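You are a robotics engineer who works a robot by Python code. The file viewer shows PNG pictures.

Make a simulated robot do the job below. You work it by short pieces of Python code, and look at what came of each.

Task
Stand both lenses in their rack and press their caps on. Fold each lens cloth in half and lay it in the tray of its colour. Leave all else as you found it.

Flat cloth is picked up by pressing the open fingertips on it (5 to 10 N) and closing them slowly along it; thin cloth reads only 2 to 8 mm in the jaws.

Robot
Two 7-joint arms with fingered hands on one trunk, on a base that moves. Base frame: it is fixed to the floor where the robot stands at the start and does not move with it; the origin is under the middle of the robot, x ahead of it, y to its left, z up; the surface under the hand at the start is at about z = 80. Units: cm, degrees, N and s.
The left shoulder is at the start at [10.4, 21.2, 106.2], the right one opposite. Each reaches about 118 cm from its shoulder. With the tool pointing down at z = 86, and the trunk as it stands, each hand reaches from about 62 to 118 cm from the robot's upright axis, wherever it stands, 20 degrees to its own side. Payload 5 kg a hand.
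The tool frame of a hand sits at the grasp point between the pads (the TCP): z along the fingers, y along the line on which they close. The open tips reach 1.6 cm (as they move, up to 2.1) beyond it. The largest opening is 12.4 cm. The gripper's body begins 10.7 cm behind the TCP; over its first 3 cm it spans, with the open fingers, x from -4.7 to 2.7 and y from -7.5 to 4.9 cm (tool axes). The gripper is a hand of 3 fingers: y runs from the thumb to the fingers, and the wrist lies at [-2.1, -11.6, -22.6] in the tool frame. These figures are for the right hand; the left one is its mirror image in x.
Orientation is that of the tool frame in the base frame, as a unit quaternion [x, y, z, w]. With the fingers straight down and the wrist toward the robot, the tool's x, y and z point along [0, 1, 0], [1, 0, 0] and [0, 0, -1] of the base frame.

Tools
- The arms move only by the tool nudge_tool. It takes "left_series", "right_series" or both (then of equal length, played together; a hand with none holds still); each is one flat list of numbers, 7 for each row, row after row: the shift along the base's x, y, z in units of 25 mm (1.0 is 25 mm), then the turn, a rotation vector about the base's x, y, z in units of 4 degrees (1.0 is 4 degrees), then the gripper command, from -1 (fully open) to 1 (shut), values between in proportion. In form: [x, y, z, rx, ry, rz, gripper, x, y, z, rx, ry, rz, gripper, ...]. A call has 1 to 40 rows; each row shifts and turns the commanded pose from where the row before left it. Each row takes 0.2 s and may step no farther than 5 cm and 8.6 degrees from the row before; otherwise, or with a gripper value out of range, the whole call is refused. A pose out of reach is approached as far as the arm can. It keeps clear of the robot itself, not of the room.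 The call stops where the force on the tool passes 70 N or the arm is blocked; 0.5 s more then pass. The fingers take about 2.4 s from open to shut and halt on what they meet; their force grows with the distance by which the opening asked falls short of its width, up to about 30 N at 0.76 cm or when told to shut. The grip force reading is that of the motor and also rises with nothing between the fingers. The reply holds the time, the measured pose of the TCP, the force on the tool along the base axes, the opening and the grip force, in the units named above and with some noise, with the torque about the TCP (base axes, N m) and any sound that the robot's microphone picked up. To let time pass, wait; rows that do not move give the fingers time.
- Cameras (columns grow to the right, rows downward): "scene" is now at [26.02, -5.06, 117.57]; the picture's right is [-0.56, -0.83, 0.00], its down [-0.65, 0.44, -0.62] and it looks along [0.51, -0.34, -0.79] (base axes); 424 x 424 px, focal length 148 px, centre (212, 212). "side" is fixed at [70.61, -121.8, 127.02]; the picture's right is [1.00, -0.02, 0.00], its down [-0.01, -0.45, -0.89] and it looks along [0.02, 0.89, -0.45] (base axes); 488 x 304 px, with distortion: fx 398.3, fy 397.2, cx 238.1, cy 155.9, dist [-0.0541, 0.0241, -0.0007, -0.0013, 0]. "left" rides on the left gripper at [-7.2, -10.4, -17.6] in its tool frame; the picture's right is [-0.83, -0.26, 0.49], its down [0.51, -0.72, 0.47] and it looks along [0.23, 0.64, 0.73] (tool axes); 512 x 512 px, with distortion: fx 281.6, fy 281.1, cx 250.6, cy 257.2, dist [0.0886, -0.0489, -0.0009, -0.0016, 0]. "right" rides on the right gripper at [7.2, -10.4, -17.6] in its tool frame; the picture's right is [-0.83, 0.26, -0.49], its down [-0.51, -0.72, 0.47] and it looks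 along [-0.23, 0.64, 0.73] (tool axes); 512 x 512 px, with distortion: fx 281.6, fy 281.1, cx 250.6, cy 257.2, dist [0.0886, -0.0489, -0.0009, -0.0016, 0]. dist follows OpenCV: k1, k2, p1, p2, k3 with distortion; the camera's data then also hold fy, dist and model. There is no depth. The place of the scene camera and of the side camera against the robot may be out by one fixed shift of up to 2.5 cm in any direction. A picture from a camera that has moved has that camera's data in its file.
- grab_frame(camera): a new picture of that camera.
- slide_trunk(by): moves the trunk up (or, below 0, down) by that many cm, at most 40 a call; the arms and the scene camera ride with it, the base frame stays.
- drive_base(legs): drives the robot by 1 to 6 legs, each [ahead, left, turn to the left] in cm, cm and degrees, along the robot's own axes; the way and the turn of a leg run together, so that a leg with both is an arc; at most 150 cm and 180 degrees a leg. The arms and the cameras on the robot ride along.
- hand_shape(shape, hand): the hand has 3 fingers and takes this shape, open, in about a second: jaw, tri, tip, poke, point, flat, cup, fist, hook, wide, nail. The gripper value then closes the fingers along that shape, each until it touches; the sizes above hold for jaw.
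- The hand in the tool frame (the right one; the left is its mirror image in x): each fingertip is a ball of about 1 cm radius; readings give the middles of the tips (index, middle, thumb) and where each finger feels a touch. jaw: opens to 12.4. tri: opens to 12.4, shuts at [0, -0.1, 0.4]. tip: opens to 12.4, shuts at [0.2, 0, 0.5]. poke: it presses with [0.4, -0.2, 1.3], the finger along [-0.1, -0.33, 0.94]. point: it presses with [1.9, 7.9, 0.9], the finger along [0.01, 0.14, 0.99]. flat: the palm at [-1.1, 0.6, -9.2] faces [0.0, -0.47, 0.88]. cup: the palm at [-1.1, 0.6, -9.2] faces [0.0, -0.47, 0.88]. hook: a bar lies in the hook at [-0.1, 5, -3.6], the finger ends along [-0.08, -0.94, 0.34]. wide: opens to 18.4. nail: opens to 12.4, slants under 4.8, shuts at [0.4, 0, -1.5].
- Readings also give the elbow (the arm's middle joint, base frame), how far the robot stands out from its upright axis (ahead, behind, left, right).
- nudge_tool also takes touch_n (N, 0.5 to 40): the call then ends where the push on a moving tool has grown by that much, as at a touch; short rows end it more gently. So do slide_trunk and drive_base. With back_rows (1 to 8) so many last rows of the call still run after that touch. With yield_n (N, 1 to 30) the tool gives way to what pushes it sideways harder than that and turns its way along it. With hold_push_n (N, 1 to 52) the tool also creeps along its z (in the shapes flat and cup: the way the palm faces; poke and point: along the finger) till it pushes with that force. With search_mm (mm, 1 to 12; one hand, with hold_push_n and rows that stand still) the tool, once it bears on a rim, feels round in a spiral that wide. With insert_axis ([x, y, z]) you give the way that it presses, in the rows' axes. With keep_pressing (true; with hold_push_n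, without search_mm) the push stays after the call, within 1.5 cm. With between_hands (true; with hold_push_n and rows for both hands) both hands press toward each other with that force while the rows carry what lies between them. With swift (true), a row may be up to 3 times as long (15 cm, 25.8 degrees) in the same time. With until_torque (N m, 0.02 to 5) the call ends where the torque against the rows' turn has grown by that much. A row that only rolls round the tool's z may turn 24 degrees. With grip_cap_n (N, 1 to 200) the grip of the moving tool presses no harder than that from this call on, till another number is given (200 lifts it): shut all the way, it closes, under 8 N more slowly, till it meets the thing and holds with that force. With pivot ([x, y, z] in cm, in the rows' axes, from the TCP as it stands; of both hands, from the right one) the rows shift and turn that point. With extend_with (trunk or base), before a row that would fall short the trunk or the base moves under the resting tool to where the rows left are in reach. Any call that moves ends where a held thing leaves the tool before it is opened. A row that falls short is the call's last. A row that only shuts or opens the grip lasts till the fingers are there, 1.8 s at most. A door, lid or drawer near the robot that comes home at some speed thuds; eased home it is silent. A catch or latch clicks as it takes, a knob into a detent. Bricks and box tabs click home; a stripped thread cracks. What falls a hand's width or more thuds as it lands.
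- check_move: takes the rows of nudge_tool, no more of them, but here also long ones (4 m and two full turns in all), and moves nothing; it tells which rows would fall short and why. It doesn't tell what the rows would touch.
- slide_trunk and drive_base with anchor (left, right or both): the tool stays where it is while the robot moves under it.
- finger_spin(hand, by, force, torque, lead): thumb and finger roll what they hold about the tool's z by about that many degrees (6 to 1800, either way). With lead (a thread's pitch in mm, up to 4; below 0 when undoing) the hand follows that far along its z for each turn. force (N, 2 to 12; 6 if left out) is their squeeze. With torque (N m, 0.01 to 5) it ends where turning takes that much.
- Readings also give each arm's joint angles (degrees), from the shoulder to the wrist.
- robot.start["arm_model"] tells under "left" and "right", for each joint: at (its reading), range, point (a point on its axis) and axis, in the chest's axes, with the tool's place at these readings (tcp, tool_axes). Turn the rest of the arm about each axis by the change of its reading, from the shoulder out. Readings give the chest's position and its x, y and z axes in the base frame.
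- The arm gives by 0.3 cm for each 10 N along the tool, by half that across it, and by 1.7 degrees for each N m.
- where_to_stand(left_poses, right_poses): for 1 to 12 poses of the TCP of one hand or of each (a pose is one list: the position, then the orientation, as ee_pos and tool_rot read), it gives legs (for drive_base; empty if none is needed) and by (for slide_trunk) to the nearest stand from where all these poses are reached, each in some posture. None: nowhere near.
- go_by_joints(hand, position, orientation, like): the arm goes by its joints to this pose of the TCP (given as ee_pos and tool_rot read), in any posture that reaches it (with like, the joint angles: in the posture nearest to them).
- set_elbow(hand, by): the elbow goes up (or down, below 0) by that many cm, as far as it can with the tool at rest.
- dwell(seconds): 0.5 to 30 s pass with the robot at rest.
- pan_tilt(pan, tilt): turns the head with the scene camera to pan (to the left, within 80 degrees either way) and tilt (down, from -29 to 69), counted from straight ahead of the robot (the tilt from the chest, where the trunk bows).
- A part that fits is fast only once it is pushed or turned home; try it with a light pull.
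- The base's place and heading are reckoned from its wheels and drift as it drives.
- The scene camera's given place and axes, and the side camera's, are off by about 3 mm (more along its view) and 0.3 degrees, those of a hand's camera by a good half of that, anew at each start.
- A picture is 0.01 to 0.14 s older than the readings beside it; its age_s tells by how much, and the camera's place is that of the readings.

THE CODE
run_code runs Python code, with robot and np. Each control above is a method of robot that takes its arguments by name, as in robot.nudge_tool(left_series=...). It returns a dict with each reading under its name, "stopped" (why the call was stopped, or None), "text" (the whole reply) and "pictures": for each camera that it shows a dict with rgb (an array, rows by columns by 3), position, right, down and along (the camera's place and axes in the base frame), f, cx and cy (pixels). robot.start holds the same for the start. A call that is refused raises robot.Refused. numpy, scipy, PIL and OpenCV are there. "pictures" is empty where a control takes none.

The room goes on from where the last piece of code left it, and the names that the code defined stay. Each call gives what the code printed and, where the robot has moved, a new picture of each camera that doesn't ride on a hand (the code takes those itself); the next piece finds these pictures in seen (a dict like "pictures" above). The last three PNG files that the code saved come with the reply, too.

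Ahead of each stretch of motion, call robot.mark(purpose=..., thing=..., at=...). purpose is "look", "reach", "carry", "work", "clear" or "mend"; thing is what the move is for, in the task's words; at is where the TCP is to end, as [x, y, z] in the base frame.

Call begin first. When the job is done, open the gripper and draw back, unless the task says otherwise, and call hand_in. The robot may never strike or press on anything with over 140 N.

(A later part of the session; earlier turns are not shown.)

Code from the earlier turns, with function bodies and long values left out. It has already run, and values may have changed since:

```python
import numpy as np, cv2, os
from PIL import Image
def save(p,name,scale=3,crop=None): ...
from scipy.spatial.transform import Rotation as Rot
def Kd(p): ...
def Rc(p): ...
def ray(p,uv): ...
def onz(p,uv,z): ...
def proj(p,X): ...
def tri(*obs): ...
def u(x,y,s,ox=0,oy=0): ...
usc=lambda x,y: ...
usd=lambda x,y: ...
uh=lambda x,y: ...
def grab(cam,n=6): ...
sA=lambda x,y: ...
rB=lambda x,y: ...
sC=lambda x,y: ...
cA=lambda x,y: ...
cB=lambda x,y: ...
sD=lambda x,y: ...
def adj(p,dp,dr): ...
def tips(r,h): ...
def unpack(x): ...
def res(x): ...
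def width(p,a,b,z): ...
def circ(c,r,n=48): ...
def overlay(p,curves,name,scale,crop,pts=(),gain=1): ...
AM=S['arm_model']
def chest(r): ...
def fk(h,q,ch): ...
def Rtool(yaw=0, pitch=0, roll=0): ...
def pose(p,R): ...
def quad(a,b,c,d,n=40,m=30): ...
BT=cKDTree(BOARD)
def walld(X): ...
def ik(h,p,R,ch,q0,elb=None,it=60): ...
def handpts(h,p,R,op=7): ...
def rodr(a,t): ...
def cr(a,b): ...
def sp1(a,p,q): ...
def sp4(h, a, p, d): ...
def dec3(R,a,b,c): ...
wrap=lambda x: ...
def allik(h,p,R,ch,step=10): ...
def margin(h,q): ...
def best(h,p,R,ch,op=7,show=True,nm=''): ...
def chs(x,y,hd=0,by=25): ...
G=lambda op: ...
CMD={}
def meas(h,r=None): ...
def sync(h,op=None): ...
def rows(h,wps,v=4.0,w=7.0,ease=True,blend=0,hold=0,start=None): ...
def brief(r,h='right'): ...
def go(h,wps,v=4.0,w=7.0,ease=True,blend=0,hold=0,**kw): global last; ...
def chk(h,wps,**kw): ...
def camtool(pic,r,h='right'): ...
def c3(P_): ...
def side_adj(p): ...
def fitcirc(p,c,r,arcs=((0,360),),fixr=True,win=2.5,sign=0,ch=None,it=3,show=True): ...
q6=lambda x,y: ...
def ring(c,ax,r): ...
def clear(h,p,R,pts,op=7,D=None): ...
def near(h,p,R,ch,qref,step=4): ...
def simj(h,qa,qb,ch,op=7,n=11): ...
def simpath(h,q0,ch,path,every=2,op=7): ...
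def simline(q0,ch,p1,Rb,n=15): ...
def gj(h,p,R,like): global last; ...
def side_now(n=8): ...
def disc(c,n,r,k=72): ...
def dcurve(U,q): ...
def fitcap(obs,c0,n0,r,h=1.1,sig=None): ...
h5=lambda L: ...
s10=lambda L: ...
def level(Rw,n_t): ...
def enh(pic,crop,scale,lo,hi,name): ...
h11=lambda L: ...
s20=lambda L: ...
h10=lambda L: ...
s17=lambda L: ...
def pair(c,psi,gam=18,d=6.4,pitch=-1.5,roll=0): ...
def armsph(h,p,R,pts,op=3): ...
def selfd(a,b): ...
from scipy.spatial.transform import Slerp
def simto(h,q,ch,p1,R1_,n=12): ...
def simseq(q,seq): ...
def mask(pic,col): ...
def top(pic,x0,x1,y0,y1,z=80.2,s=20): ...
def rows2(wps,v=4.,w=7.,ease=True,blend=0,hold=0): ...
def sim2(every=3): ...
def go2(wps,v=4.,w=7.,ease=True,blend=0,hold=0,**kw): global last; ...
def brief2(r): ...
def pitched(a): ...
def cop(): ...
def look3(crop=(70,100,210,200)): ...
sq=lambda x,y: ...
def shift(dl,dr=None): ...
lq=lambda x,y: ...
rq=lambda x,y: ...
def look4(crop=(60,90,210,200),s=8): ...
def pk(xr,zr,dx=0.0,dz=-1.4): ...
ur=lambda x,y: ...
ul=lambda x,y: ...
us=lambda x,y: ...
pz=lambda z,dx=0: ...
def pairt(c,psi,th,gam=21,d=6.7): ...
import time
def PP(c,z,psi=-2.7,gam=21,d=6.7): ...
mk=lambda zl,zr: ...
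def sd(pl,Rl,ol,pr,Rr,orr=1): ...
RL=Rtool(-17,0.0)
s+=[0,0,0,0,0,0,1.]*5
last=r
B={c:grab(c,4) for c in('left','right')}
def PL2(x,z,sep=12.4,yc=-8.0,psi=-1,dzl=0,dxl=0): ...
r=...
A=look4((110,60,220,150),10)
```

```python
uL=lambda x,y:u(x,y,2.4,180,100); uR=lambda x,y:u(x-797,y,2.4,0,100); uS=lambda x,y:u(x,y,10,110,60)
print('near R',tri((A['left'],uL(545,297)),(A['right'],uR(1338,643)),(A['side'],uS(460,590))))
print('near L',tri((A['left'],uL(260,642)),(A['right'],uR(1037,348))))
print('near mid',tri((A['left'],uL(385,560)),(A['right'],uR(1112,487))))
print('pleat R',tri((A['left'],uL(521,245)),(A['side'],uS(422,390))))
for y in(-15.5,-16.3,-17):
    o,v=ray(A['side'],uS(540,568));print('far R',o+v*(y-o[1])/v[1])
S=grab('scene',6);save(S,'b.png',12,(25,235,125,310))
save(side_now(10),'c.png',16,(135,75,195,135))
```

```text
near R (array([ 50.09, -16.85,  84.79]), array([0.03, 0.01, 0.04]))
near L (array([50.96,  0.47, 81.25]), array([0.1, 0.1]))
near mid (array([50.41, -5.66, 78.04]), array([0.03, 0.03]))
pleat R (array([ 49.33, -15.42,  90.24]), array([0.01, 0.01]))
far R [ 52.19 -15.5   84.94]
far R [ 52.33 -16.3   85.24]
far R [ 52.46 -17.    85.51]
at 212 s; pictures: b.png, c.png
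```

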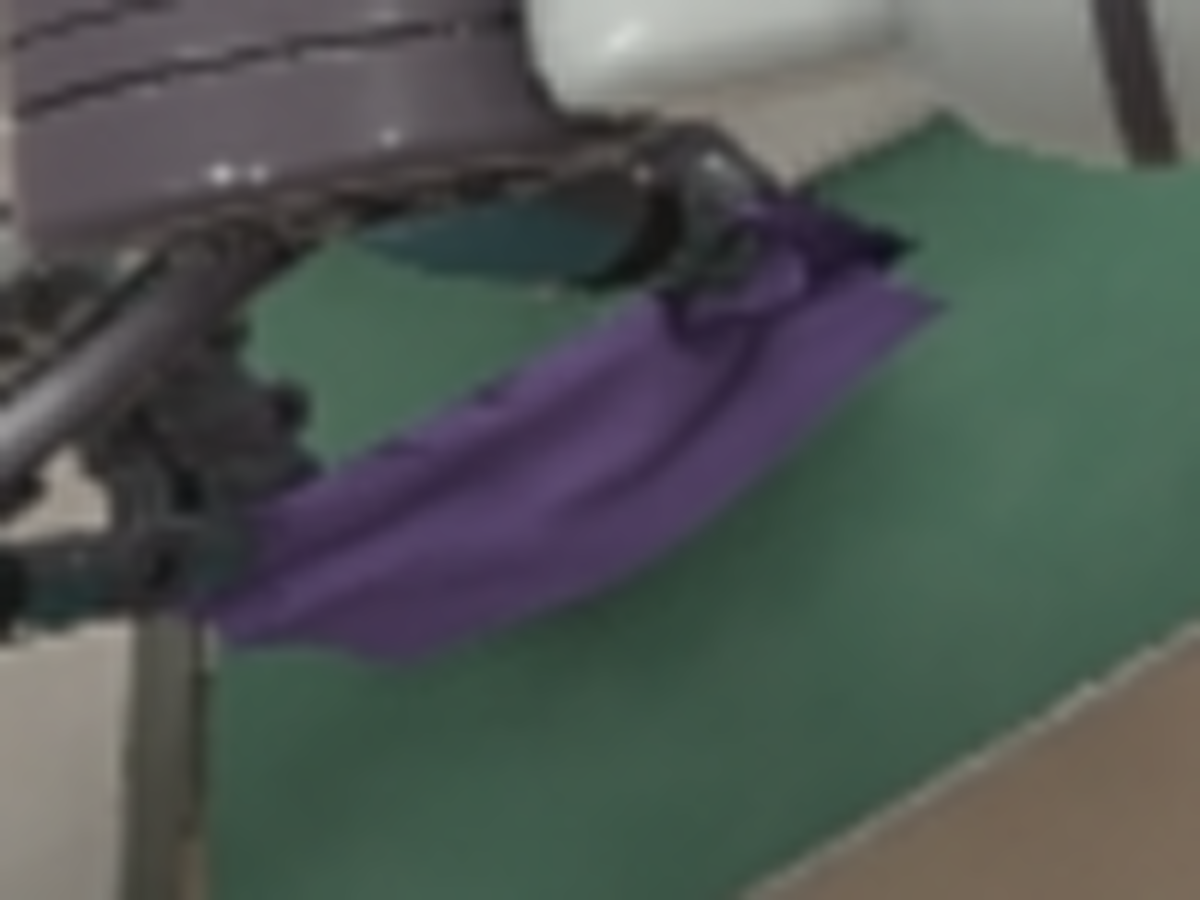

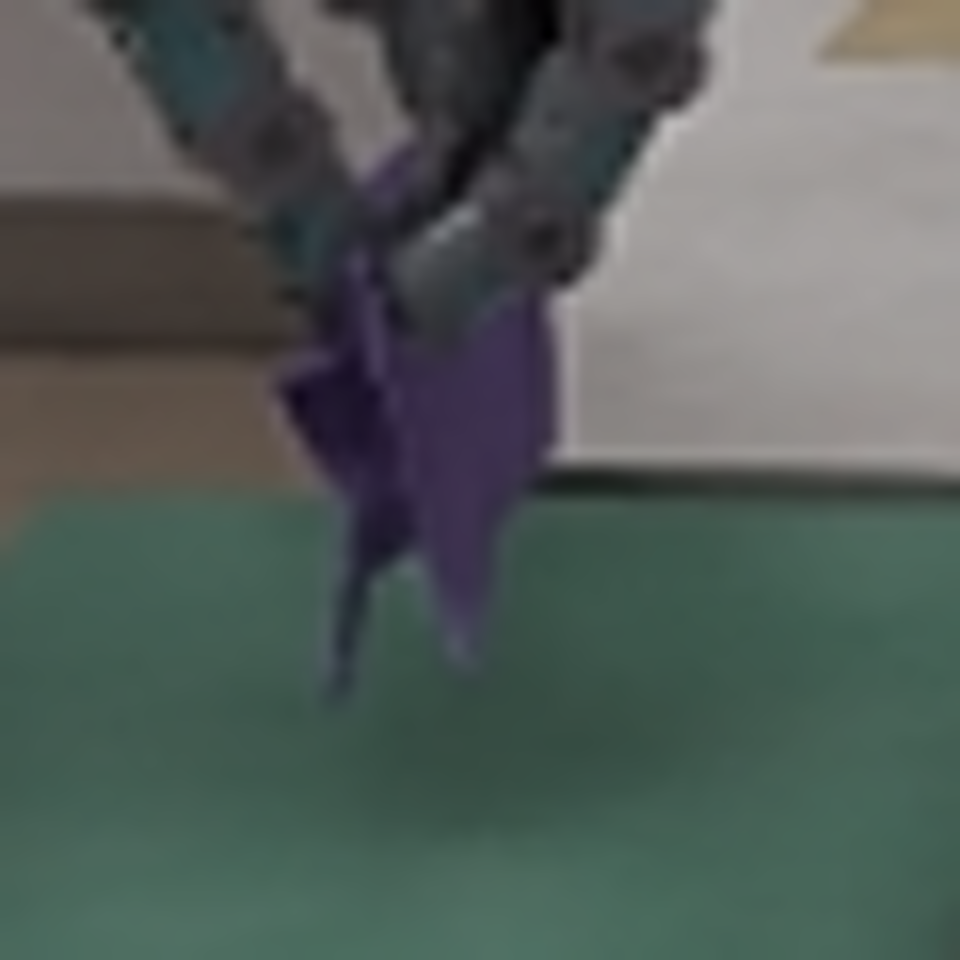

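```python
def bestc(h,p,R,ch):
    sol=allik(h,p,R,ch,12)
    ev=[(clear(h,np.array(p),R,pts,2),q,pts) for q,pts in sol if margin(h,q)>5 and pts[3][2]>100]
    if not ev: return None
    return max(ev,key=lambda e:e[0][1])
t0=time.time()
for st in [(14,-37,-4),(14,-27,-4),(14,-47,-4),(13,-37,8),(13,-37,-16),(14,-27,-16),(12,-47,8),(14,-20,-4),(18,-37,-4)]:
  for by in (31,):
    ch=chs(*st,by);txt=''
    for th,c in [(32,(84,-36.7,89)),(18,(92,-37.1,83.5))]:
        P=pairt(c,-3,th,21,6.2)
        for h in P:
            b=bestc(h,*P[h],ch);txt+=f' |{h[0]} {b[0]} z{b[2][3][2]:.0f}' if b else ' |none'
    print(st,by,txt)
print(time.time()-t0)
print(BT.data.min(0),BT.data.max(0),len(BT.data))
```

```text
(14, -37, -4) 31  |l (5.9, 7.6, 8.4) z142 |r (6.1, 9.2, 8.0) z143 |l (8.2, 4.2, 2.2) z137 |r (8.3, 6.6, 1.7) z137
(14, -27, -4) 31  |l (5.9, 7.7, 8.4) z142 |r (6.1, 9.0, 8.0) z142 |l (8.2, 4.3, 2.2) z136 |r (8.3, 5.9, 1.7) z137
(14, -47, -4) 31  |l (5.9, 7.3, 8.4) z142 |r (6.1, 9.2, 8.0) z140 |l (8.2, 3.8, 2.2) z137 |r (8.3, 7.0, 1.7) z138
(13, -37, 8) 31  |l (5.9, 6.7, 8.4) z140 |r (6.1, 9.2, 8.0) z143 |l (8.2, 2.9, 2.2) z134 |r (8.3, 7.2, 1.7) z137
(13, -37, -16) 31  |l (5.9, 7.9, 8.4) z143 |r (6.1, 8.4, 8.0) z140 |l (8.2, 5.0, 2.2) z140 |r (8.3, 5.1, 1.7) z134
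(14, -27, -16) 31  |l (5.9, 8.3, 8.4) z143 |r (6.1, 8.0, 8.0) z139 |l (8.2, 5.3, 2.2) z138 |r (8.3, 5.0, 1.7) z136
(12, -47, 8) 31  |l (5.9, 6.3, 8.4) z139 |r (6.1, 9.2, 8.0) z143 |l (8.2, 2.3, 2.2) z133 |r (8.3, 7.5, 1.7) z137
(14, -20, -4) 31  |l (5.9, 7.6, 8.4) z141 |r (6.1, 8.5, 8.0) z142 |l (8.2, 4.1, 2.2) z135 |r (8.3, 5.2, 1.7) z136
(18, -37, -4) 31  |l (5.9, 8.3, 8.4) z144 |r (6.1, 9.2, 8.0) z144 |l (8.2, 5.1, 2.2) z139 |r (8.3, 7.5, 1.7) z138
0.9499504566192627
[ 59.28 -46.95  80.1 ] [ 79.75  -4.06 106.55] 1840
at 212 s; pictures: none, as the robot has not moved
```

```python
HH=('left','right')
def simP(q,ch,Pa,Pb,n=8,show=True,every=2):
    q={h:np.array(q[h],float) for h in HH}
    for i,t in enumerate(np.linspace(0,1,n+1)[1:]):
        txt='';S_={}
        for h in HH:
            p=Pa[h][0]*(1-t)+Pb[h][0]*t;R=Slerp([0,1],Rot.from_matrix([Pa[h][1],Pb[h][1]]))(t).as_matrix()
            q[h],e,pts=ik(h,p,R,ch,q[h],None,30);S_[h]=armsph(h,p,R,pts,2)
            txt+=f' {h[0]} {np.round(p).astype(int)} {np.round(q[h]).astype(int)} e{e:.1f} el{np.round(pts[3]).astype(int)} {clear(h,p,R,pts,2)}'
        if show and (i%every==every-1 or i==n-1): print(txt,'s',round(selfd(S_['left'],S_['right']),1))
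    return q
def elbup(h,q,p,R,ch,dz=100):
    q=np.array(q,float);z0=fk(h,q,ch)[2][3][2];lo,hi=np.array(AM[h]['range']).T
    for k in range(200):
        P_,R_,pts,ax=fk(h,q,ch);J=np.vstack([np.cross(ax,P_-pts).T,20*ax.T]);n=np.linalg.svd(J)[2][-1]
        Je=np.cross(ax,pts[3]-pts).T;Je[:,3:]=0;g=(Je@n)[2]
        q2,e,p2=ik(h,p,R,ch,q+np.sign(g)*n*2,None,8)
        if e>.1 or p2[3][2]<pts[3][2]+.02 or margin(h,q2)<4: break
        q=q2
        if p2[3][2]>z0+dz: break
    return q
q0={h:last[h+'_joint angles'] for h in HH};ch0=chest(last);P0={h:(CMD[h][0],CMD[h][1]) for h in HH}
PT=lambda x,z,th,y=None,psi=-3:pairt((x,-36.95-.052*(x-89.7) if y is None else y,z),psi,th,21,6.2)
P1=PT(58,120,22,-34,-2)
q1=simP(q0,ch0,P0,P1,12,every=3)
# drive
b0=np.array([-10.48,-30.43]);h0=-5.3
def moved(P,b1,h1):
    Rz=Rot.from_euler('z',h1-h0,degrees=True).as_matrix();return {h:(Rz@(P[h][0]-[*b0,0])+[*b1,0],Rz@P[h][1]) for h in P}
b1=np.array([14,-32]);h1=-8;ch1=chs(*b1,h1,25);P2=moved(P1,b1,h1);print('drive',P2['left'][0],P2['right'][0])
P3=PT(87,112,27);q3=simP(q1,ch1,P2,P3,6,every=3)
P4=PT(86,100,29);q4=simP(q3,ch1,P3,P4,6,every=3)
P5=PT(84,89,32);q5=simP(q4,ch1,P4,P5,6,every=3)
P6=PT(92,83.5,17);q6=simP(q5,ch1,P5,P6,6,every=3)
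print('with elbows up at P4')
q4u={h:elbup(h,q4[h],*P4[h],ch1) for h in HH};simP(q4u,ch1,P4,P4,1)
q5=simP(q4u,ch1,P4,P5,6,every=3);q6=simP(q5,ch1,P5,P6,6,every=3)
```

```text
l [53 -8 99] [ 83  71 -71 122  63 -62  38] e0.0 el[ 17  32 124] (13.6, 30.3, 45.1) r [ 53 -21  99] [ 76  15 -63 109  38 -93  50] e0.0 el[ 31 -65 106] (12.9, 27.3, 44.2) s 2.7
 l [ 55 -15 106] [ 91  61 -69 118  71 -75  40] e0.0 el[ 25  28 124] (14.7, 30.8, 42.0) r [ 54 -27 106] [ 80  19 -56 108  50 -98  45] e0.0 el[ 32 -69 110] (14.0, 27.5, 41.1) s 2.7
 l [ 56 -21 113] [ 98  51 -67 111  78 -86  42] e0.0 el[ 32  22 126] (15.8, 32.9, 38.9) r [ 56 -34 113] [  85   22  -50  104   61 -104   41] e0.0 el[ 33 -72 114] (15.2, 28.7, 38.1) s 2.7
 l [ 58 -28 120] [105  40 -67 101  84 -94  44] e0.0 el[ 37  14 129] (18.0, 34.2, 35.9) r [ 58 -40 120] [  90   24  -45   97   69 -110   36] e0.0 el[ 33 -73 119] (17.6, 31.8, 35.2) s 2.7
drive [ 82.74 -32.61 120.  ] [ 81.73 -44.97 120.  ]
 l [ 85 -32 116] [102  40 -68  98  84 -92  42] e0.0 el[ 64  11 128] (11.6, 19.1, 8.4) r [ 84 -44 116] [  89   23  -47   93   68 -107   33] e0.0 el[ 56 -76 117] (11.7, 19.9, 8.3) s 2.7
 l [ 87 -31 112] [100  39 -69  93  83 -90  38] e0.0 el[ 64  10 126] (10.7, 16.2, 6.0) r [ 87 -43 112] [  88   20  -49   86   67 -105   30] e0.0 el[ 57 -74 116] (11.0, 16.8, 5.5) s 2.7
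 l [ 87 -31 106] [ 96  40 -71  94  81 -87  38] e0.0 el[ 63  11 123] (8.6, 12.2, 6.3) r [ 86 -43 106] [  84   21  -50   87   65 -102   29] e0.0 el[ 56 -74 113] (8.9, 13.1, 5.9) s 2.7
 l [ 86 -31 100] [ 92  40 -72  93  79 -83  38] e0.0 el[ 63  11 120] (9.3, 8.1, 6.7) r [ 86 -43 100] [ 80  22 -52  86  63 -98  28] e0.0 el[ 54 -74 110] (9.7, 9.3, 6.3) s 2.7
 l [ 85 -31  94] [ 88  40 -74  92  78 -80  37] e0.0 el[ 62  11 118] (8.2, 4.1, 7.5) r [ 85 -43  94] [ 76  22 -53  86  62 -95  27] e0.0 el[ 53 -74 108] (8.6, 5.9, 7.1) s 2.7
 l [ 84 -30  89] [ 85  39 -75  91  76 -77  36] e0.0 el[ 61  11 116] (5.9, -0.1, 8.4) r [ 84 -43  89] [ 73  22 -55  84  61 -92  25] e0.0 el[ 51 -74 106] (6.1, 3.0, 8.0) s 2.7
 l [ 88 -31  86] [ 84  38 -76  88  70 -71  35] e0.0 el[ 61  10 115] (6.3, -1.9, 5.3) r [ 88 -43  86] [ 72  22 -55  81  55 -84  22] e0.0 el[ 51 -74 105] (6.4, 2.4, 4.9) s 2.7
 l [ 92 -31  84] [ 83  37 -77  85  63 -64  34] e0.0 el[ 61   9 114] (7.9, -3.9, 2.3) r [ 92 -43  84] [ 72  21 -56  78  50 -76  20] e0.0 el[ 51 -73 105] (8.0, 2.0, 1.9) s 2.7
with elbows up at P4
 l [ 86 -31 100] [ 138   27 -143   93  124  -41   28] e0.0 el[ 64   3 149] (9.3, 16.8, 6.7) r [ 86 -43 100] [ 137   14 -143   86  136  -40   18] e0.0 el[ 57 -69 150] (9.7, 17.2, 6.3) s 2.7
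 l [ 85 -31  94] [ 133   26 -144   92  123  -38   28] e0.0 el[ 66   2 146] (8.2, 12.3, 7.5) r [ 85 -43  94] [ 132   13 -144   86  135  -37   18] e0.0 el[ 59 -69 147] (8.6, 12.8, 7.1) s 2.7
 l [ 84 -30  89] [ 129   25 -144   91  123  -35   28] e0.0 el[ 67   1 143] (5.9, 8.0, 8.4) r [ 84 -43  89] [ 128   13 -145   84  134  -35   17] e0.0 el[ 60 -68 143] (6.1, 9.2, 8.0) s 2.7
 l [ 88 -31  86] [ 127   23 -147   88  116  -27   32] e0.0 el[ 68  -1 142] (6.3, 6.6, 5.3) r [ 88 -43  86] [ 126   10 -147   81  130  -28   19] e0.0 el[ 61 -67 142] (6.4, 7.6, 4.9) s 2.7
 l [ 92 -31  84] [ 124   22 -147   85  103  -22   42] e0.0 el[ 68  -2 140] (7.9, 4.9, 2.3) r [ 92 -43  84] [ 123   10 -147   78  119  -22   26] e0.0 el[ 62 -66 139] (8.0, 6.0, 1.9) s 2.7
at 212 s; pictures: none, as the robot has not moved
```

```python
for dz in (100,22):
    print('dz',dz)
    qu={h:elbup(h,q0[h],*P0[h],ch0,dz+(0 if h=='left' else 15)) for h in HH};simP(qu,ch0,P0,P0,1)
    q1=simP(qu,ch0,P0,P1,12,every=4)
    q3=simP(q1,ch1,P2,P3,6,every=6);q4=simP(q3,ch1,P3,P4,6,every=6);q5=simP(q4,ch1,P4,P5,6,every=6);q6=simP(q5,ch1,P5,P6,6,every=3)
```

```text
dz 100
 l [51 -2 92] [ 136   74 -143  123   48  -35   53] e0.0 el[ 15  34 135] (12.7, 31.0, 48.3) r [ 51 -14  92] [ 140  -13 -143  107   47  -33  127] e0.0 el[ 34 -43 152] (11.7, 29.1, 47.3) s 2.7
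 l [ 54 -10 102] [ 143   61 -139  121   71  -42   50] e0.0 el[ 22  28 143] (14.0, 30.2, 44.0) r [ 53 -23 102] [ 152   -5 -147  109   74  -17   99] e0.2 el[ 30 -50 161] (13.3, 29.2, 43.2) s 2.7
 l [ 56 -19 111] [ 146   48 -132  114   95  -49   44] e0.0 el[ 28  21 149] (15.4, 32.1, 39.9) r [ 56 -32 111] [ 152   14 -140  106  113  -31   49] e0.0 el[ 28 -65 161] (14.8, 31.4, 39.1) s 2.7
 l [ 58 -28 120] [ 146   37 -123  101  113  -59   38] e0.0 el[ 32  13 153] (18.0, 36.8, 35.9) r [ 58 -40 120] [ 151   26 -133   97  126  -51   28] e0.0 el[ 25 -74 159] (17.6, 36.4, 35.2) s 2.7
 l [ 87 -31 112] [ 138   36 -125   93  114  -58   33] e0.0 el[ 62   8 149] (10.7, 26.1, 6.0) r [ 87 -43 112] [ 140   20 -131   86  128  -52   22] e0.0 el[ 54 -73 153] (11.0, 27.6, 5.5) s 2.7
 l [ 86 -31 100] [ 130   34 -128   93  110  -50   35] e0.0 el[ 64   7 143] (9.3, 16.0, 6.7) r [ 86 -43 100] [ 133   19 -135   86  125  -45   24] e0.0 el[ 57 -73 147] (9.7, 17.2, 6.3) s 2.7
 l [ 84 -30  89] [ 121   32 -131   91  108  -44   35] e0.0 el[ 66   6 137] (5.9, 6.8, 8.4) r [ 84 -43  89] [ 124   17 -137   84  123  -40   23] e0.0 el[ 60 -71 140] (6.1, 8.9, 8.0) s 2.7
 l [ 88 -31  86] [ 120   30 -133   88  101  -38   38] e0.0 el[ 67   4 137] (6.3, 5.5, 5.3) r [ 88 -43  86] [ 123   15 -140   81  118  -32   25] e0.0 el[ 61 -70 139] (6.4, 7.5, 4.9) s 2.7
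 l [ 92 -31  84] [ 119   28 -135   85   92  -30   44] e0.0 el[ 68   2 136] (7.9, 4.1, 2.3) r [ 92 -43  84] [ 121   12 -144   78  113  -24   29] e0.0 el[ 61 -68 138] (8.0, 6.0, 1.9) s 2.7
dz 22
 l [51 -2 92] [ 136   74 -143  123   48  -35   53] e0.0 el[ 15  34 135] (12.7, 31.0, 48.3) r [ 51 -14  92] [ 123    4 -124  107   49  -53  100] e0.0 el[ 39 -57 140] (11.7, 29.1, 47.3) s 2.7
 l [ 54 -10 102] [ 143   61 -139  121   71  -42   50] e0.0 el[ 22  28 143] (14.0, 30.2, 44.0) r [ 53 -23 102] [ 133   14 -124  109   70  -45   82] e0.0 el[ 35 -65 148] (13.3, 29.1, 43.2) s 2.7
 l [ 56 -19 111] [ 146   48 -132  114   95  -49   44] e0.0 el[ 28  21 149] (15.4, 32.1, 39.9) r [ 56 -32 111] [ 139   25 -122  106   95  -48   56] e0.0 el[ 30 -73 151] (14.8, 31.4, 39.1) s 2.7
 l [ 58 -28 120] [ 146   37 -123  101  113  -59   38] e0.0 el[ 32  13 153] (18.0, 36.8, 35.9) r [ 58 -40 120] [ 141   32 -117   97  113  -61   35] e0.0 el[ 27 -78 152] (17.6, 36.4, 35.2) s 2.7
 l [ 87 -31 112] [ 138   36 -125   93  114  -58   33] e0.0 el[ 62   8 149] (10.7, 26.1, 6.0) r [ 87 -43 112] [ 132   26 -117   86  115  -61   29] e0.0 el[ 55 -77 147] (11.0, 26.7, 5.5) s 2.7
 l [ 86 -31 100] [ 130   34 -128   93  110  -50   35] e0.0 el[ 64   7 143] (9.3, 16.0, 6.7) r [ 86 -43 100] [ 124   25 -121   86  111  -54   30] e0.0 el[ 57 -77 141] (9.7, 16.9, 6.3) s 2.7
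 l [ 84 -30  89] [ 121   32 -131   91  108  -44   35] e0.0 el[ 66   6 137] (5.9, 6.8, 8.4) r [ 84 -43  89] [ 117   23 -124   84  108  -49   30] e0.0 el[ 59 -76 135] (6.1, 8.3, 8.0) s 2.7
 l [ 88 -31  86] [ 120   30 -133   88  101  -38   38] e0.0 el[ 67   4 137] (6.3, 5.5, 5.3) r [ 88 -43  86] [ 115   21 -126   81  102  -42   31] e0.0 el[ 59 -74 134] (6.4, 7.0, 4.9) s 2.7
 l [ 92 -31  84] [ 119   28 -135   85   92  -30   44] e0.0 el[ 68   2 136] (7.9, 4.1, 2.3) r [ 92 -43  84] [ 114   19 -128   78   95  -35   35] e0.0 el[ 60 -73 132] (8.0, 5.7, 1.9) s 2.7
at 212 s; pictures: none, as the robot has not moved
```

```python
P1=PT(60,118,16,-29.5,1)
q1=simP(q0,ch0,P0,P1,12,every=4)
leg=[25.0,0,-4];hm=np.radians(h0+leg[2]/2);b1=b0+leg[0]*np.array([np.cos(hm),np.sin(hm)]);h1=h0+leg[2];ch1=chs(*b1,h1,25);P2=moved(P1,b1,h1);print('drive',b1,h1,P2['left'][0],P2['right'][0])
for dl,dr in[(100,100),(28,38)]:
    qu={'left':elbup('left',q1['left'],*P1['left'],ch0,dl),'right':elbup('right',q1['right'],*P1['right'],ch0,dr)};simP(qu,ch0,P1,P1,1)
    q3=simP(qu,ch1,P2,P3,6,every=6);q4=simP(q3,ch1,P3,P4,6,every=6);q5=simP(q4,ch1,P4,P5,6,every=6);q6=simP(q5,ch1,P5,P6,6,every=3)
s,c=rows2([(P1,0)],v=3,w=4);print(len(s['left_series'])//7,robot.check_move(**s)['text'])
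```

```text
l [ 54  -9 101] [ 85  69 -70 121  63 -64  39] e0.0 el[ 19  32 124] (13.4, 30.2, 44.0) r [ 54 -21 101] [ 77  15 -62 108  40 -93  48] e0.0 el[ 32 -66 107] (12.5, 27.0, 42.8) s 2.7
 l [ 57 -16 109] [ 94  58 -68 115  72 -79  41] e0.0 el[ 27  26 125] (14.3, 31.5, 39.7) r [ 57 -29 109] [ 83  19 -54 104  53 -98  41] e0.0 el[ 33 -69 113] (13.3, 27.2, 38.4) s 2.7
 l [ 60 -23 118] [102  46 -66 105  79 -89  43] e0.0 el[ 34  18 128] (16.1, 34.0, 35.5) r [ 60 -36 118] [  90   21  -48   97   64 -104   34] e0.0 el[ 34 -71 118] (15.1, 29.6, 34.0) s 2.7
drive [ 14.32 -33.61] -9.3 [ 85.02 -31.4  118.  ] [ 84.37 -43.79 118.  ]
 l [ 60 -23 118] [ 157   34 -142  105  116  -43   37] e0.0 el[ 28  12 159] (16.1, 35.5, 35.5) r [ 60 -36 118] [ 156   15 -143   97  136  -36   22] e0.0 el[ 25 -65 163] (15.1, 34.5, 34.0) s 2.7
 l [ 87 -31 112] [ 147   33 -139   95  125  -50   28] e0.0 el[ 61   5 154] (10.7, 27.3, 6.0) r [ 87 -43 112] [ 145   13 -140   86  141  -47   16] e0.0 el[ 54 -70 156] (11.0, 27.6, 5.5) s 2.7
 l [ 86 -31 100] [ 138   32 -142   95  121  -42   29] e0.0 el[ 64   3 149] (9.3, 16.8, 6.7) r [ 86 -43 100] [ 137   11 -143   86  138  -39   17] e0.0 el[ 58 -69 150] (9.7, 17.2, 6.3) s 2.7
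 l [ 84 -30  89] [ 129   30 -144   93  119  -36   29] e0.0 el[ 67   1 143] (5.9, 7.9, 8.4) r [ 84 -43  89] [ 128    9 -146   83  137  -34   17] e0.0 el[ 61 -68 144] (6.1, 9.2, 8.0) s 2.7
 l [ 88 -31  86] [ 128   27 -147   90  113  -28   33] e0.0 el[ 68  -1 142] (6.3, 6.6, 5.3) r [ 88 -43  86] [ 126    7 -147   81  131  -27   20] e0.0 el[ 61 -67 142] (6.4, 7.7, 4.9) s 2.7
 l [ 92 -31  84] [ 124   26 -147   87  100  -22   43] e0.0 el[ 69  -2 140] (7.9, 5.0, 2.3) r [ 92 -43  84] [ 123    7 -147   77  120  -21   27] e0.0 el[ 62 -66 139] (8.0, 6.1, 1.9) s 2.7
 l [ 60 -23 118] [ 153   38 -136  105  110  -48   40] e0.0 el[ 29  14 156] (16.1, 35.5, 35.5) r [ 60 -36 118] [ 146   24 -127   97  115  -48   34] e0.0 el[ 28 -72 156] (15.1, 34.5, 34.0) s 2.7
 l [ 87 -31 112] [ 143   36 -133   95  119  -54   30] e0.0 el[ 61   7 152] (10.7, 26.8, 6.0) r [ 87 -43 112] [ 137   20 -125   86  123  -55   26] e0.0 el[ 55 -76 150] (11.0, 27.5, 5.5) s 2.7
 l [ 86 -31 100] [ 135   35 -137   95  115  -46   32] e0.0 el[ 64   5 146] (9.3, 16.7, 6.7) r [ 86 -43 100] [ 129   19 -129   86  119  -48   28] e0.0 el[ 58 -75 145] (9.7, 17.2, 6.3) s 2.7
 l [ 84 -30  89] [ 126   32 -139   93  113  -39   32] e0.0 el[ 67   3 140] (5.9, 7.5, 8.4) r [ 84 -43  89] [ 121   17 -132   83  117  -43   27] e0.0 el[ 60 -74 138] (6.1, 8.8, 8.0) s 2.7
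 l [ 88 -31  86] [ 125   30 -141   90  106  -32   36] e0.0 el[ 68   1 140] (6.3, 6.1, 5.3) r [ 88 -43  86] [ 120   15 -134   81  111  -36   30] e0.0 el[ 60 -72 137] (6.4, 7.4, 4.9) s 2.7
 l [ 92 -31  84] [ 124   27 -145   87   98  -23   44] e0.0 el[ 68  -1 139] (7.9, 4.9, 2.3) r [ 92 -43  84] [ 118   12 -137   77  105  -28   34] e0.0 el[ 61 -70 136] (8.0, 6.0, 1.9) s 2.7
14 every row is in reach
left fingertips at the last pose, as now bent (base frame): [[60.4, -24.4, 117.0], [60.9, -22.1, 117.0], [59.1, -23.1, 117.7]]
right fingertips at the last pose, as now bent (base frame): [[60.8, -34.4, 117.2], [61.3, -36.8, 117.3], [59.6, -35.7, 118.0]]
at 212 s; pictures: scene, side
```

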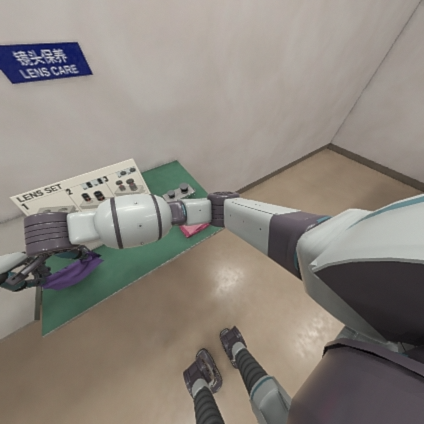

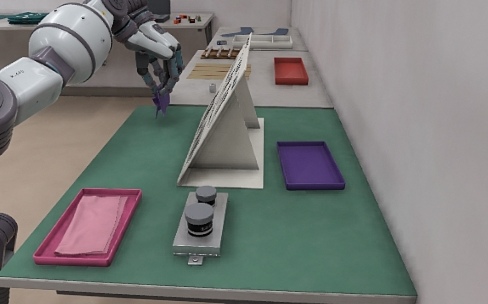

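```python
robot.mark(purpose='carry',thing='purple lens cloth',at=[92,-37,83.5])
PT=lambda x,z,th,y=None,psi=-3,d=6.1:pairt((x,-36.95-.052*(x-89.7) if y is None else y,z),psi,th,21,d)
P1=PT(60,118,16,-29.5,1)
r=go2([(P1,0)],v=2.6,w=4)
print(r['left_elbow'],r['right_elbow'])
A=look4((60,0,300,190),5)
```

```text
t 215.8 stopped None
  left [ 59.83 -23.52 117.28] err [-0.06 -0.12 -0.72] F [0.8, -0.1, -0.1] w 0.58 grip 17.9 q [103  46 -68 105  79 -89  44]
     tips [[-0.79, 0.97, 0.43], [1.56, 0.73, 0.22], [0.01, -0.72, 0.17]] touch None
  right [ 60.11 -35.63 117.79] err [ 0.   -0.03 -0.21] F [-0.2, 0.8, -0.3] w 0.48 grip 17.5 q [  92   23  -52   96   66 -101   35]
     tips [[0.92, 1.34, 0.46], [-1.51, 0.8, 0.29], [0.26, -0.5, 0.1]] touch None
[34.23, 18.16, 128.26] [33.96, -72.25, 119.84]
at 216 s; pictures: scene, side, a.png, c.png
```

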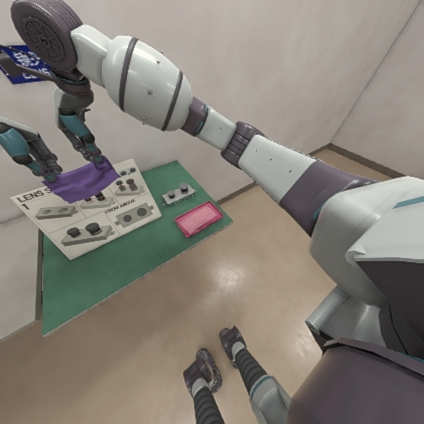

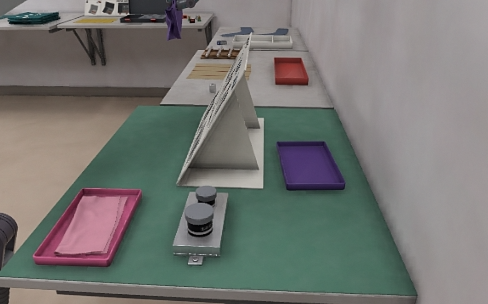

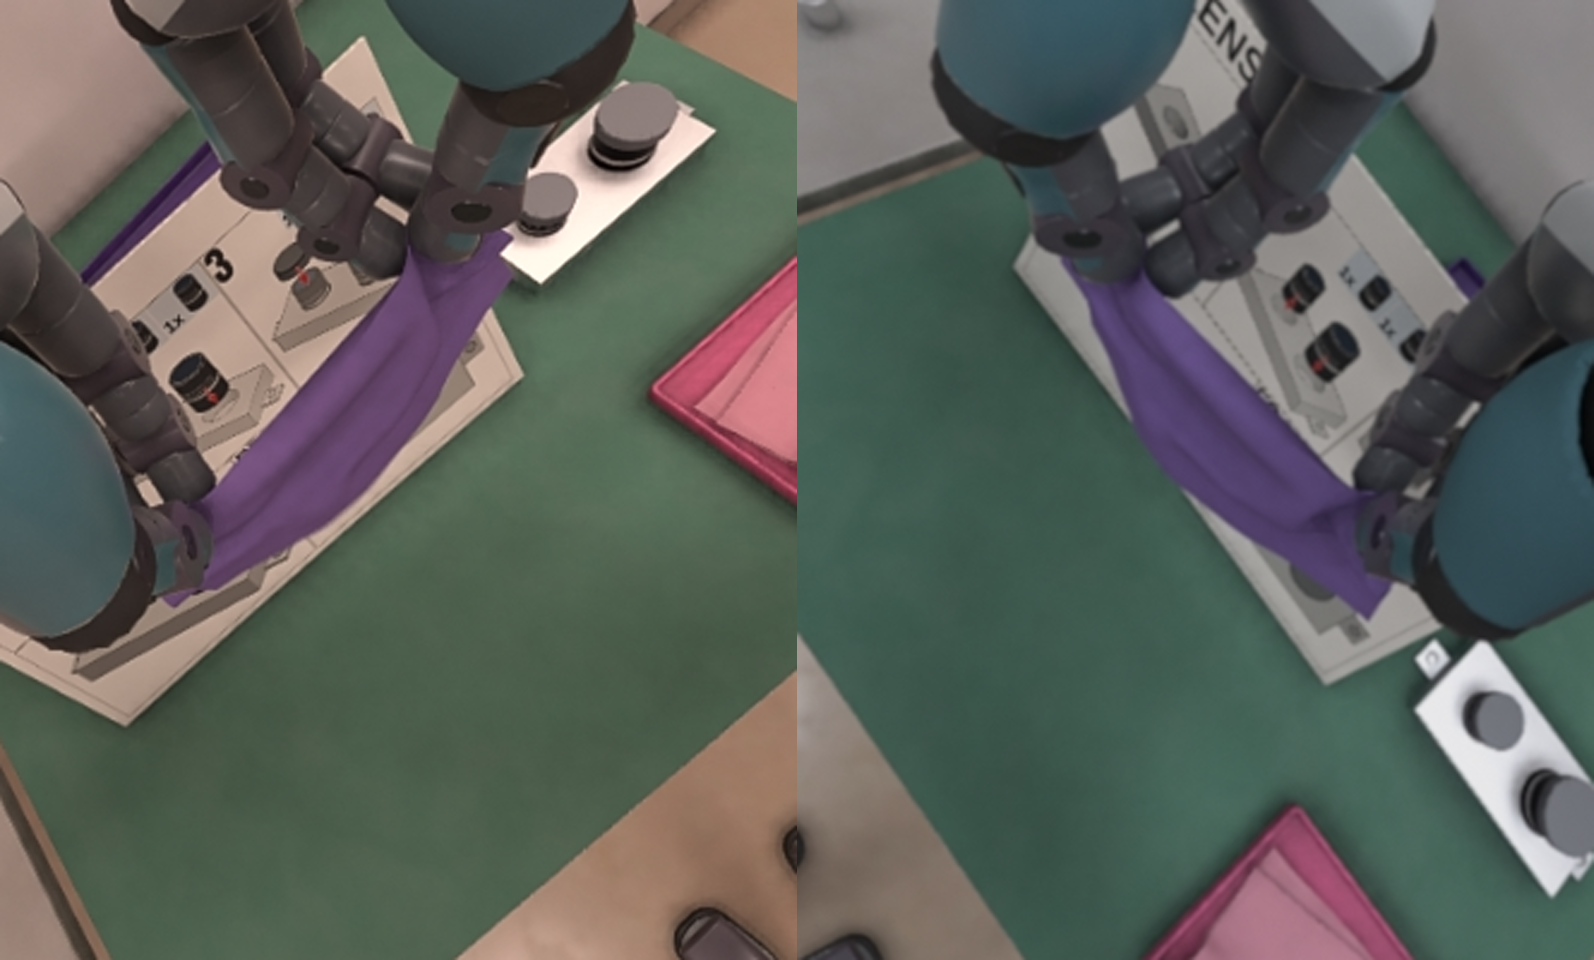

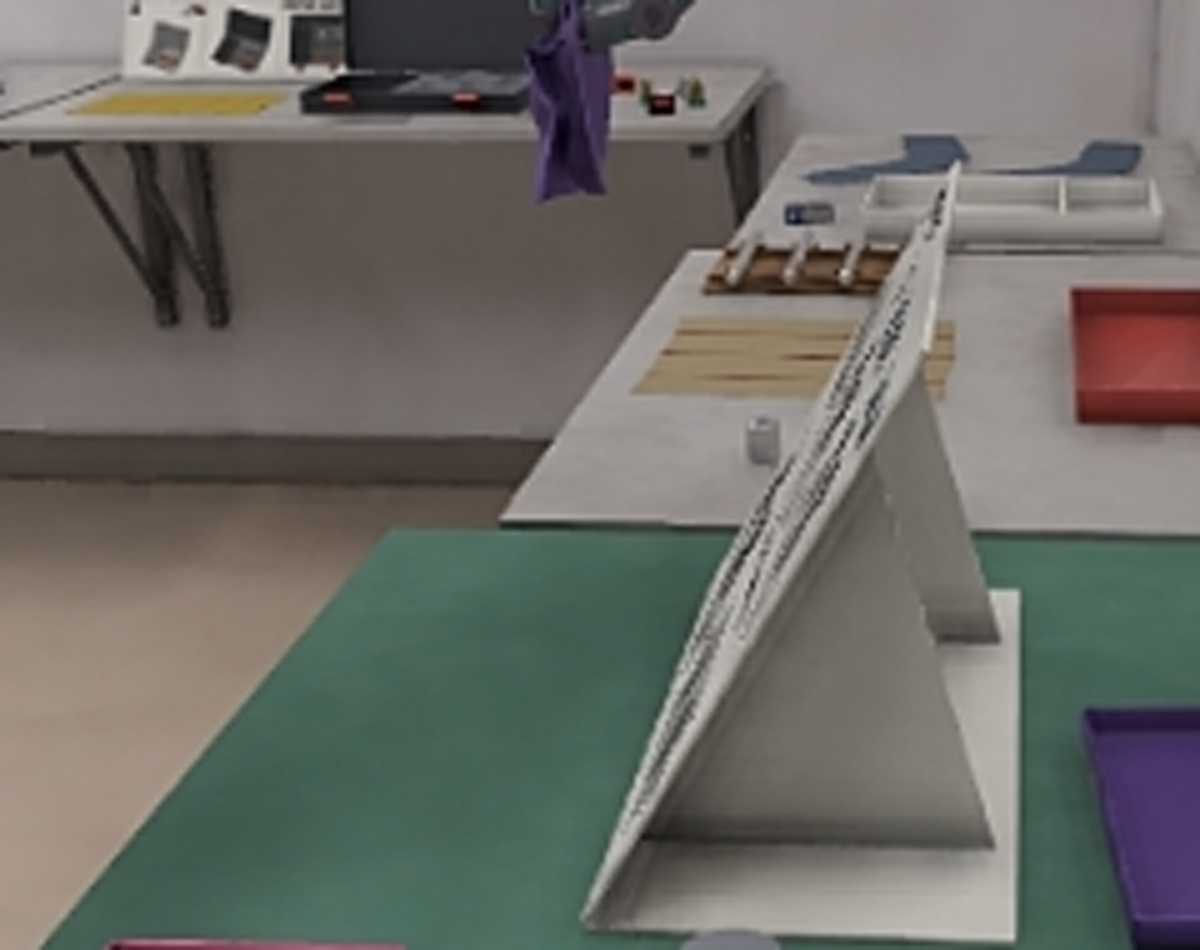

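```python
r=robot.set_elbow(hand='right',by=36);last=r;brief2(r);print(r['left_elbow'],r['right_elbow'])
```

```text
t 219.3 stopped None
  left [ 59.68 -23.55 117.37] err [-0.21 -0.15 -0.63] F [0.3, 0.9, 0.2] w 0.58 grip 18.3 q [104  46 -68 105  79 -88  44]
     tips [[-0.79, 0.97, 0.43], [1.56, 0.73, 0.22], [0.01, -0.72, 0.17]] touch None
  right [ 60.09 -35.61 117.84] err [-0.02 -0.01 -0.16] F [0.1, 0.5, -0.3] w 0.48 grip 18.1 q [ 145   24 -126   96  114  -49   35]
     tips [[0.92, 1.34, 0.46], [-1.51, 0.8, 0.29], [0.26, -0.5, 0.1]] touch None
[34.42, 18.22, 128.55] [28.09, -72.66, 155.7]
at 219 s; pictures: scene, side
```

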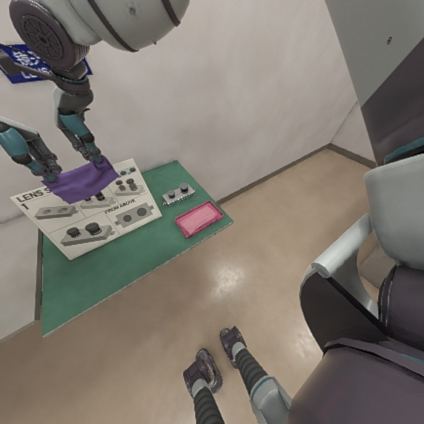

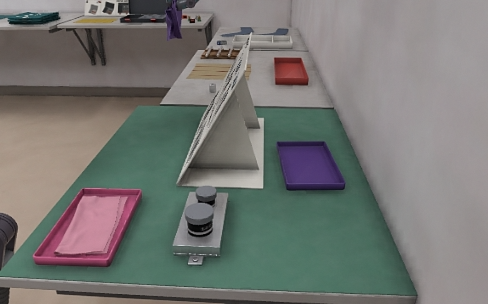

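```python
r=robot.set_elbow(hand='left',by=27);last=r;brief2(r);print(r['left_elbow'],r['right_elbow'])
sd_=side_now(6);S=grab('scene',6);save(S,'a.png',9,(20,130,150,230));save(sd_,'b.png',12,(140,0,220,60))
```

```text
t 222.6 stopped None
  left [ 59.73 -23.52 117.35] err [-0.16 -0.12 -0.65] F [0.5, 0.7, -0.1] w 0.58 grip 17.8 q [ 153   38 -135  105  110  -49   41]
     tips [[-0.79, 0.97, 0.43], [1.56, 0.73, 0.22], [0.01, -0.72, 0.17]] touch None
  right [ 60.17 -35.64 117.83] err [ 0.06 -0.04 -0.17] F [-0.1, -0.4, -0.3] w 0.48 grip 18.1 q [ 146   24 -126   97  115  -49   34]
     tips [[0.92, 1.34, 0.46], [-1.51, 0.8, 0.29], [0.26, -0.5, 0.1]] touch None
[29.05, 14.13, 155.79] [27.81, -72.37, 155.68]
at 223 s; pictures: scene, side, a.png, b.png
```

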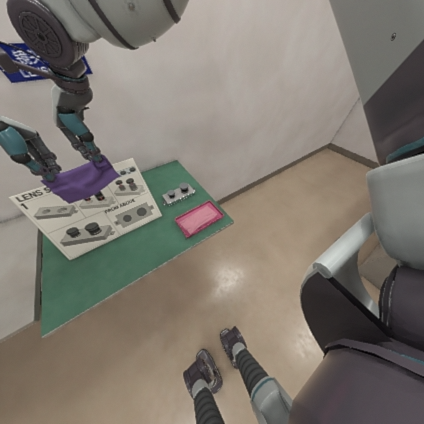

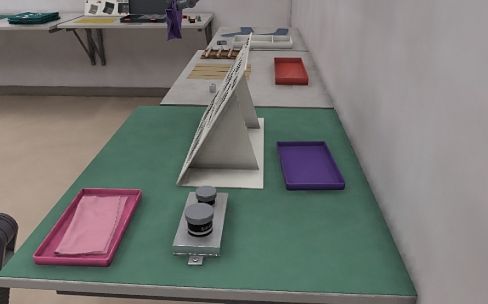

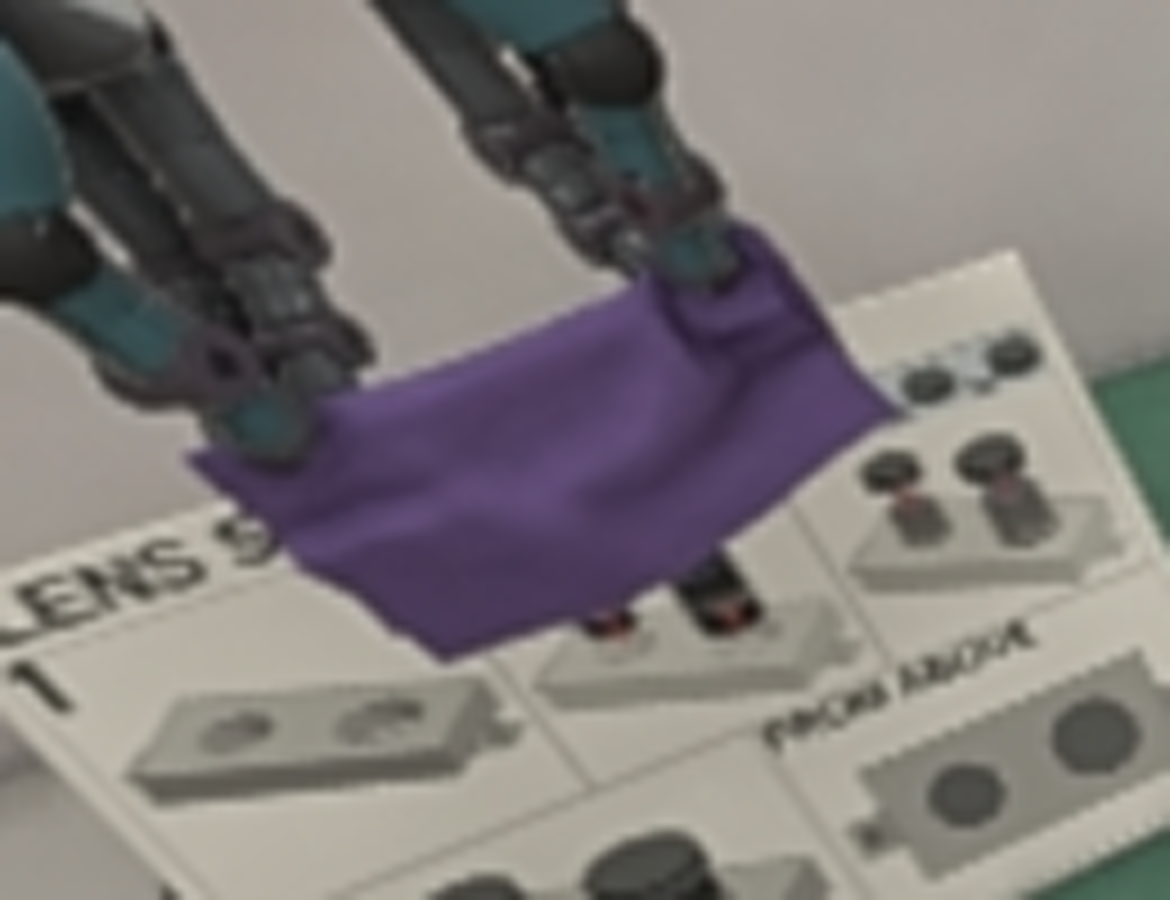

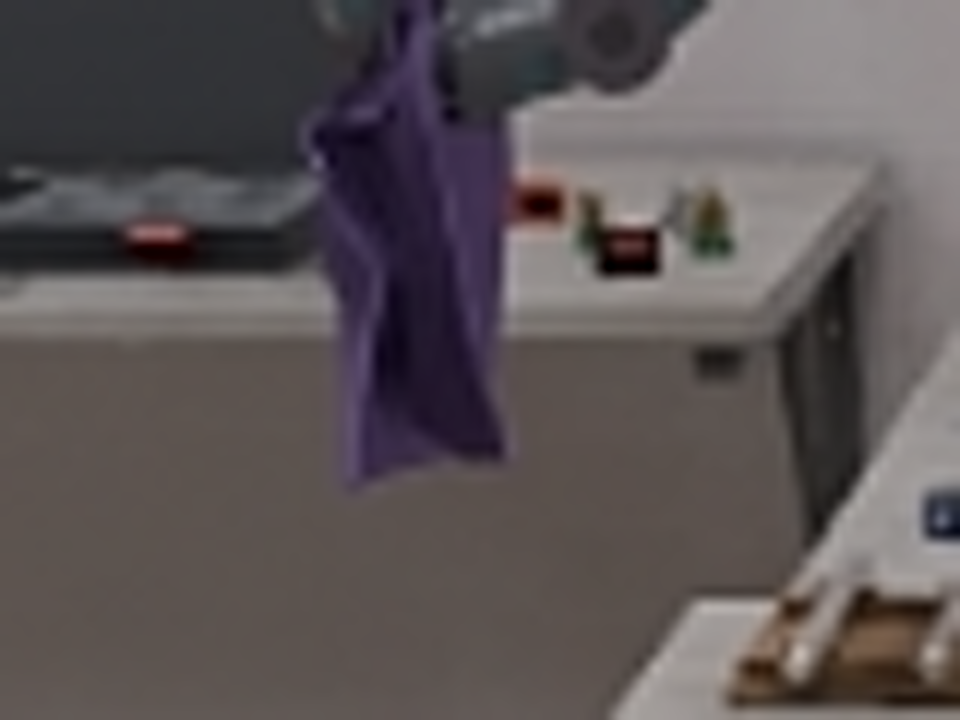

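```python
def onx(p,uv,x):
    o,v=ray(p,uv);return o+v*(x-o[0])/v[0]
u9=lambda x,y:u(x,y,9,20,130)
print('near R',tri((S,u9(905,415)),(sd_,u(352,490,12,140,0))))
for nm,p in[('nearL',(445,662)),('mid',(680,565)),('crestL',(185,457)),('crestR',(745,222)),('crest mid',(500,345))]: print(nm,onx(S,u9(*p),59.3),onx(S,u9(*p),60.3))
o,v=ray(sd_,u(505,462,12,140,0));print('far R',o+v*(-38-o[1])/v[1])
```

```text
near R (array([ 59.07, -39.09, 110.89]), array([0.4, 0.4]))
nearL [ 59.3  -21.85 108.93] [ 60.3  -21.56 108.26]
mid [ 59.3  -29.55 108.92] [ 60.3  -29.4  108.26]
crestL [ 59.3  -21.42 118.42] [ 60.3  -21.12 117.93]
crestR [ 59.3  -37.84 119.82] [ 60.3  -37.85 119.36]
crest mid [ 59.3  -29.77 118.58] [ 60.3  -29.62 118.09]
far R [ 61.33 -38.   110.8 ]
at 223 s; pictures: none, as the robot has not moved
```

```python
r=robot.drive_base(legs=[[25.0,0,-4]]);last=r;sync('left',0);sync('right',0);brief2(r);print(r['robot x, y, heading'],r['left_elbow'],r['right_elbow'],r['chest position'])
A={c:grab(c,3) for c in('left','right')}
Image.fromarray(np.hstack([cv2.resize(A[c]['rgb'],None,fx=1.8,fy=1.8,interpolation=cv2.INTER_CUBIC) for c in('left','right')])).save('a.png')
A['side']=side_now(4);save(A['side'],'b.png',3)
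```

```text
t 227.5 stopped None
  left [ 84.66 -31.7  117.5 ] err [0. 0. 0.] F [-0.3, 0.2, 0.2] w 0.57 grip 18.4 q [ 153   38 -134  105  110  -50   40]
     tips [[-0.79, 0.97, 0.43], [1.56, 0.73, 0.22], [0.01, -0.72, 0.17]] touch None
  right [ 84.12 -43.74 117.96] err [0. 0. 0.] F [-0.8, 0.2, -1.1] w 0.48 grip 17.6 q [ 146   24 -126   97  115  -49   34]
     tips [[0.92, 1.34, 0.46], [-1.51, 0.8, 0.29], [0.26, -0.5, 0.1]] touch None
[13.46, -33.96, -9.0] [56.55, 8.12, 155.84] [49.65, -78.22, 155.92] [16.64, -34.43, 131.65]
at 228 s; pictures: scene, side, a.png, b.png
```

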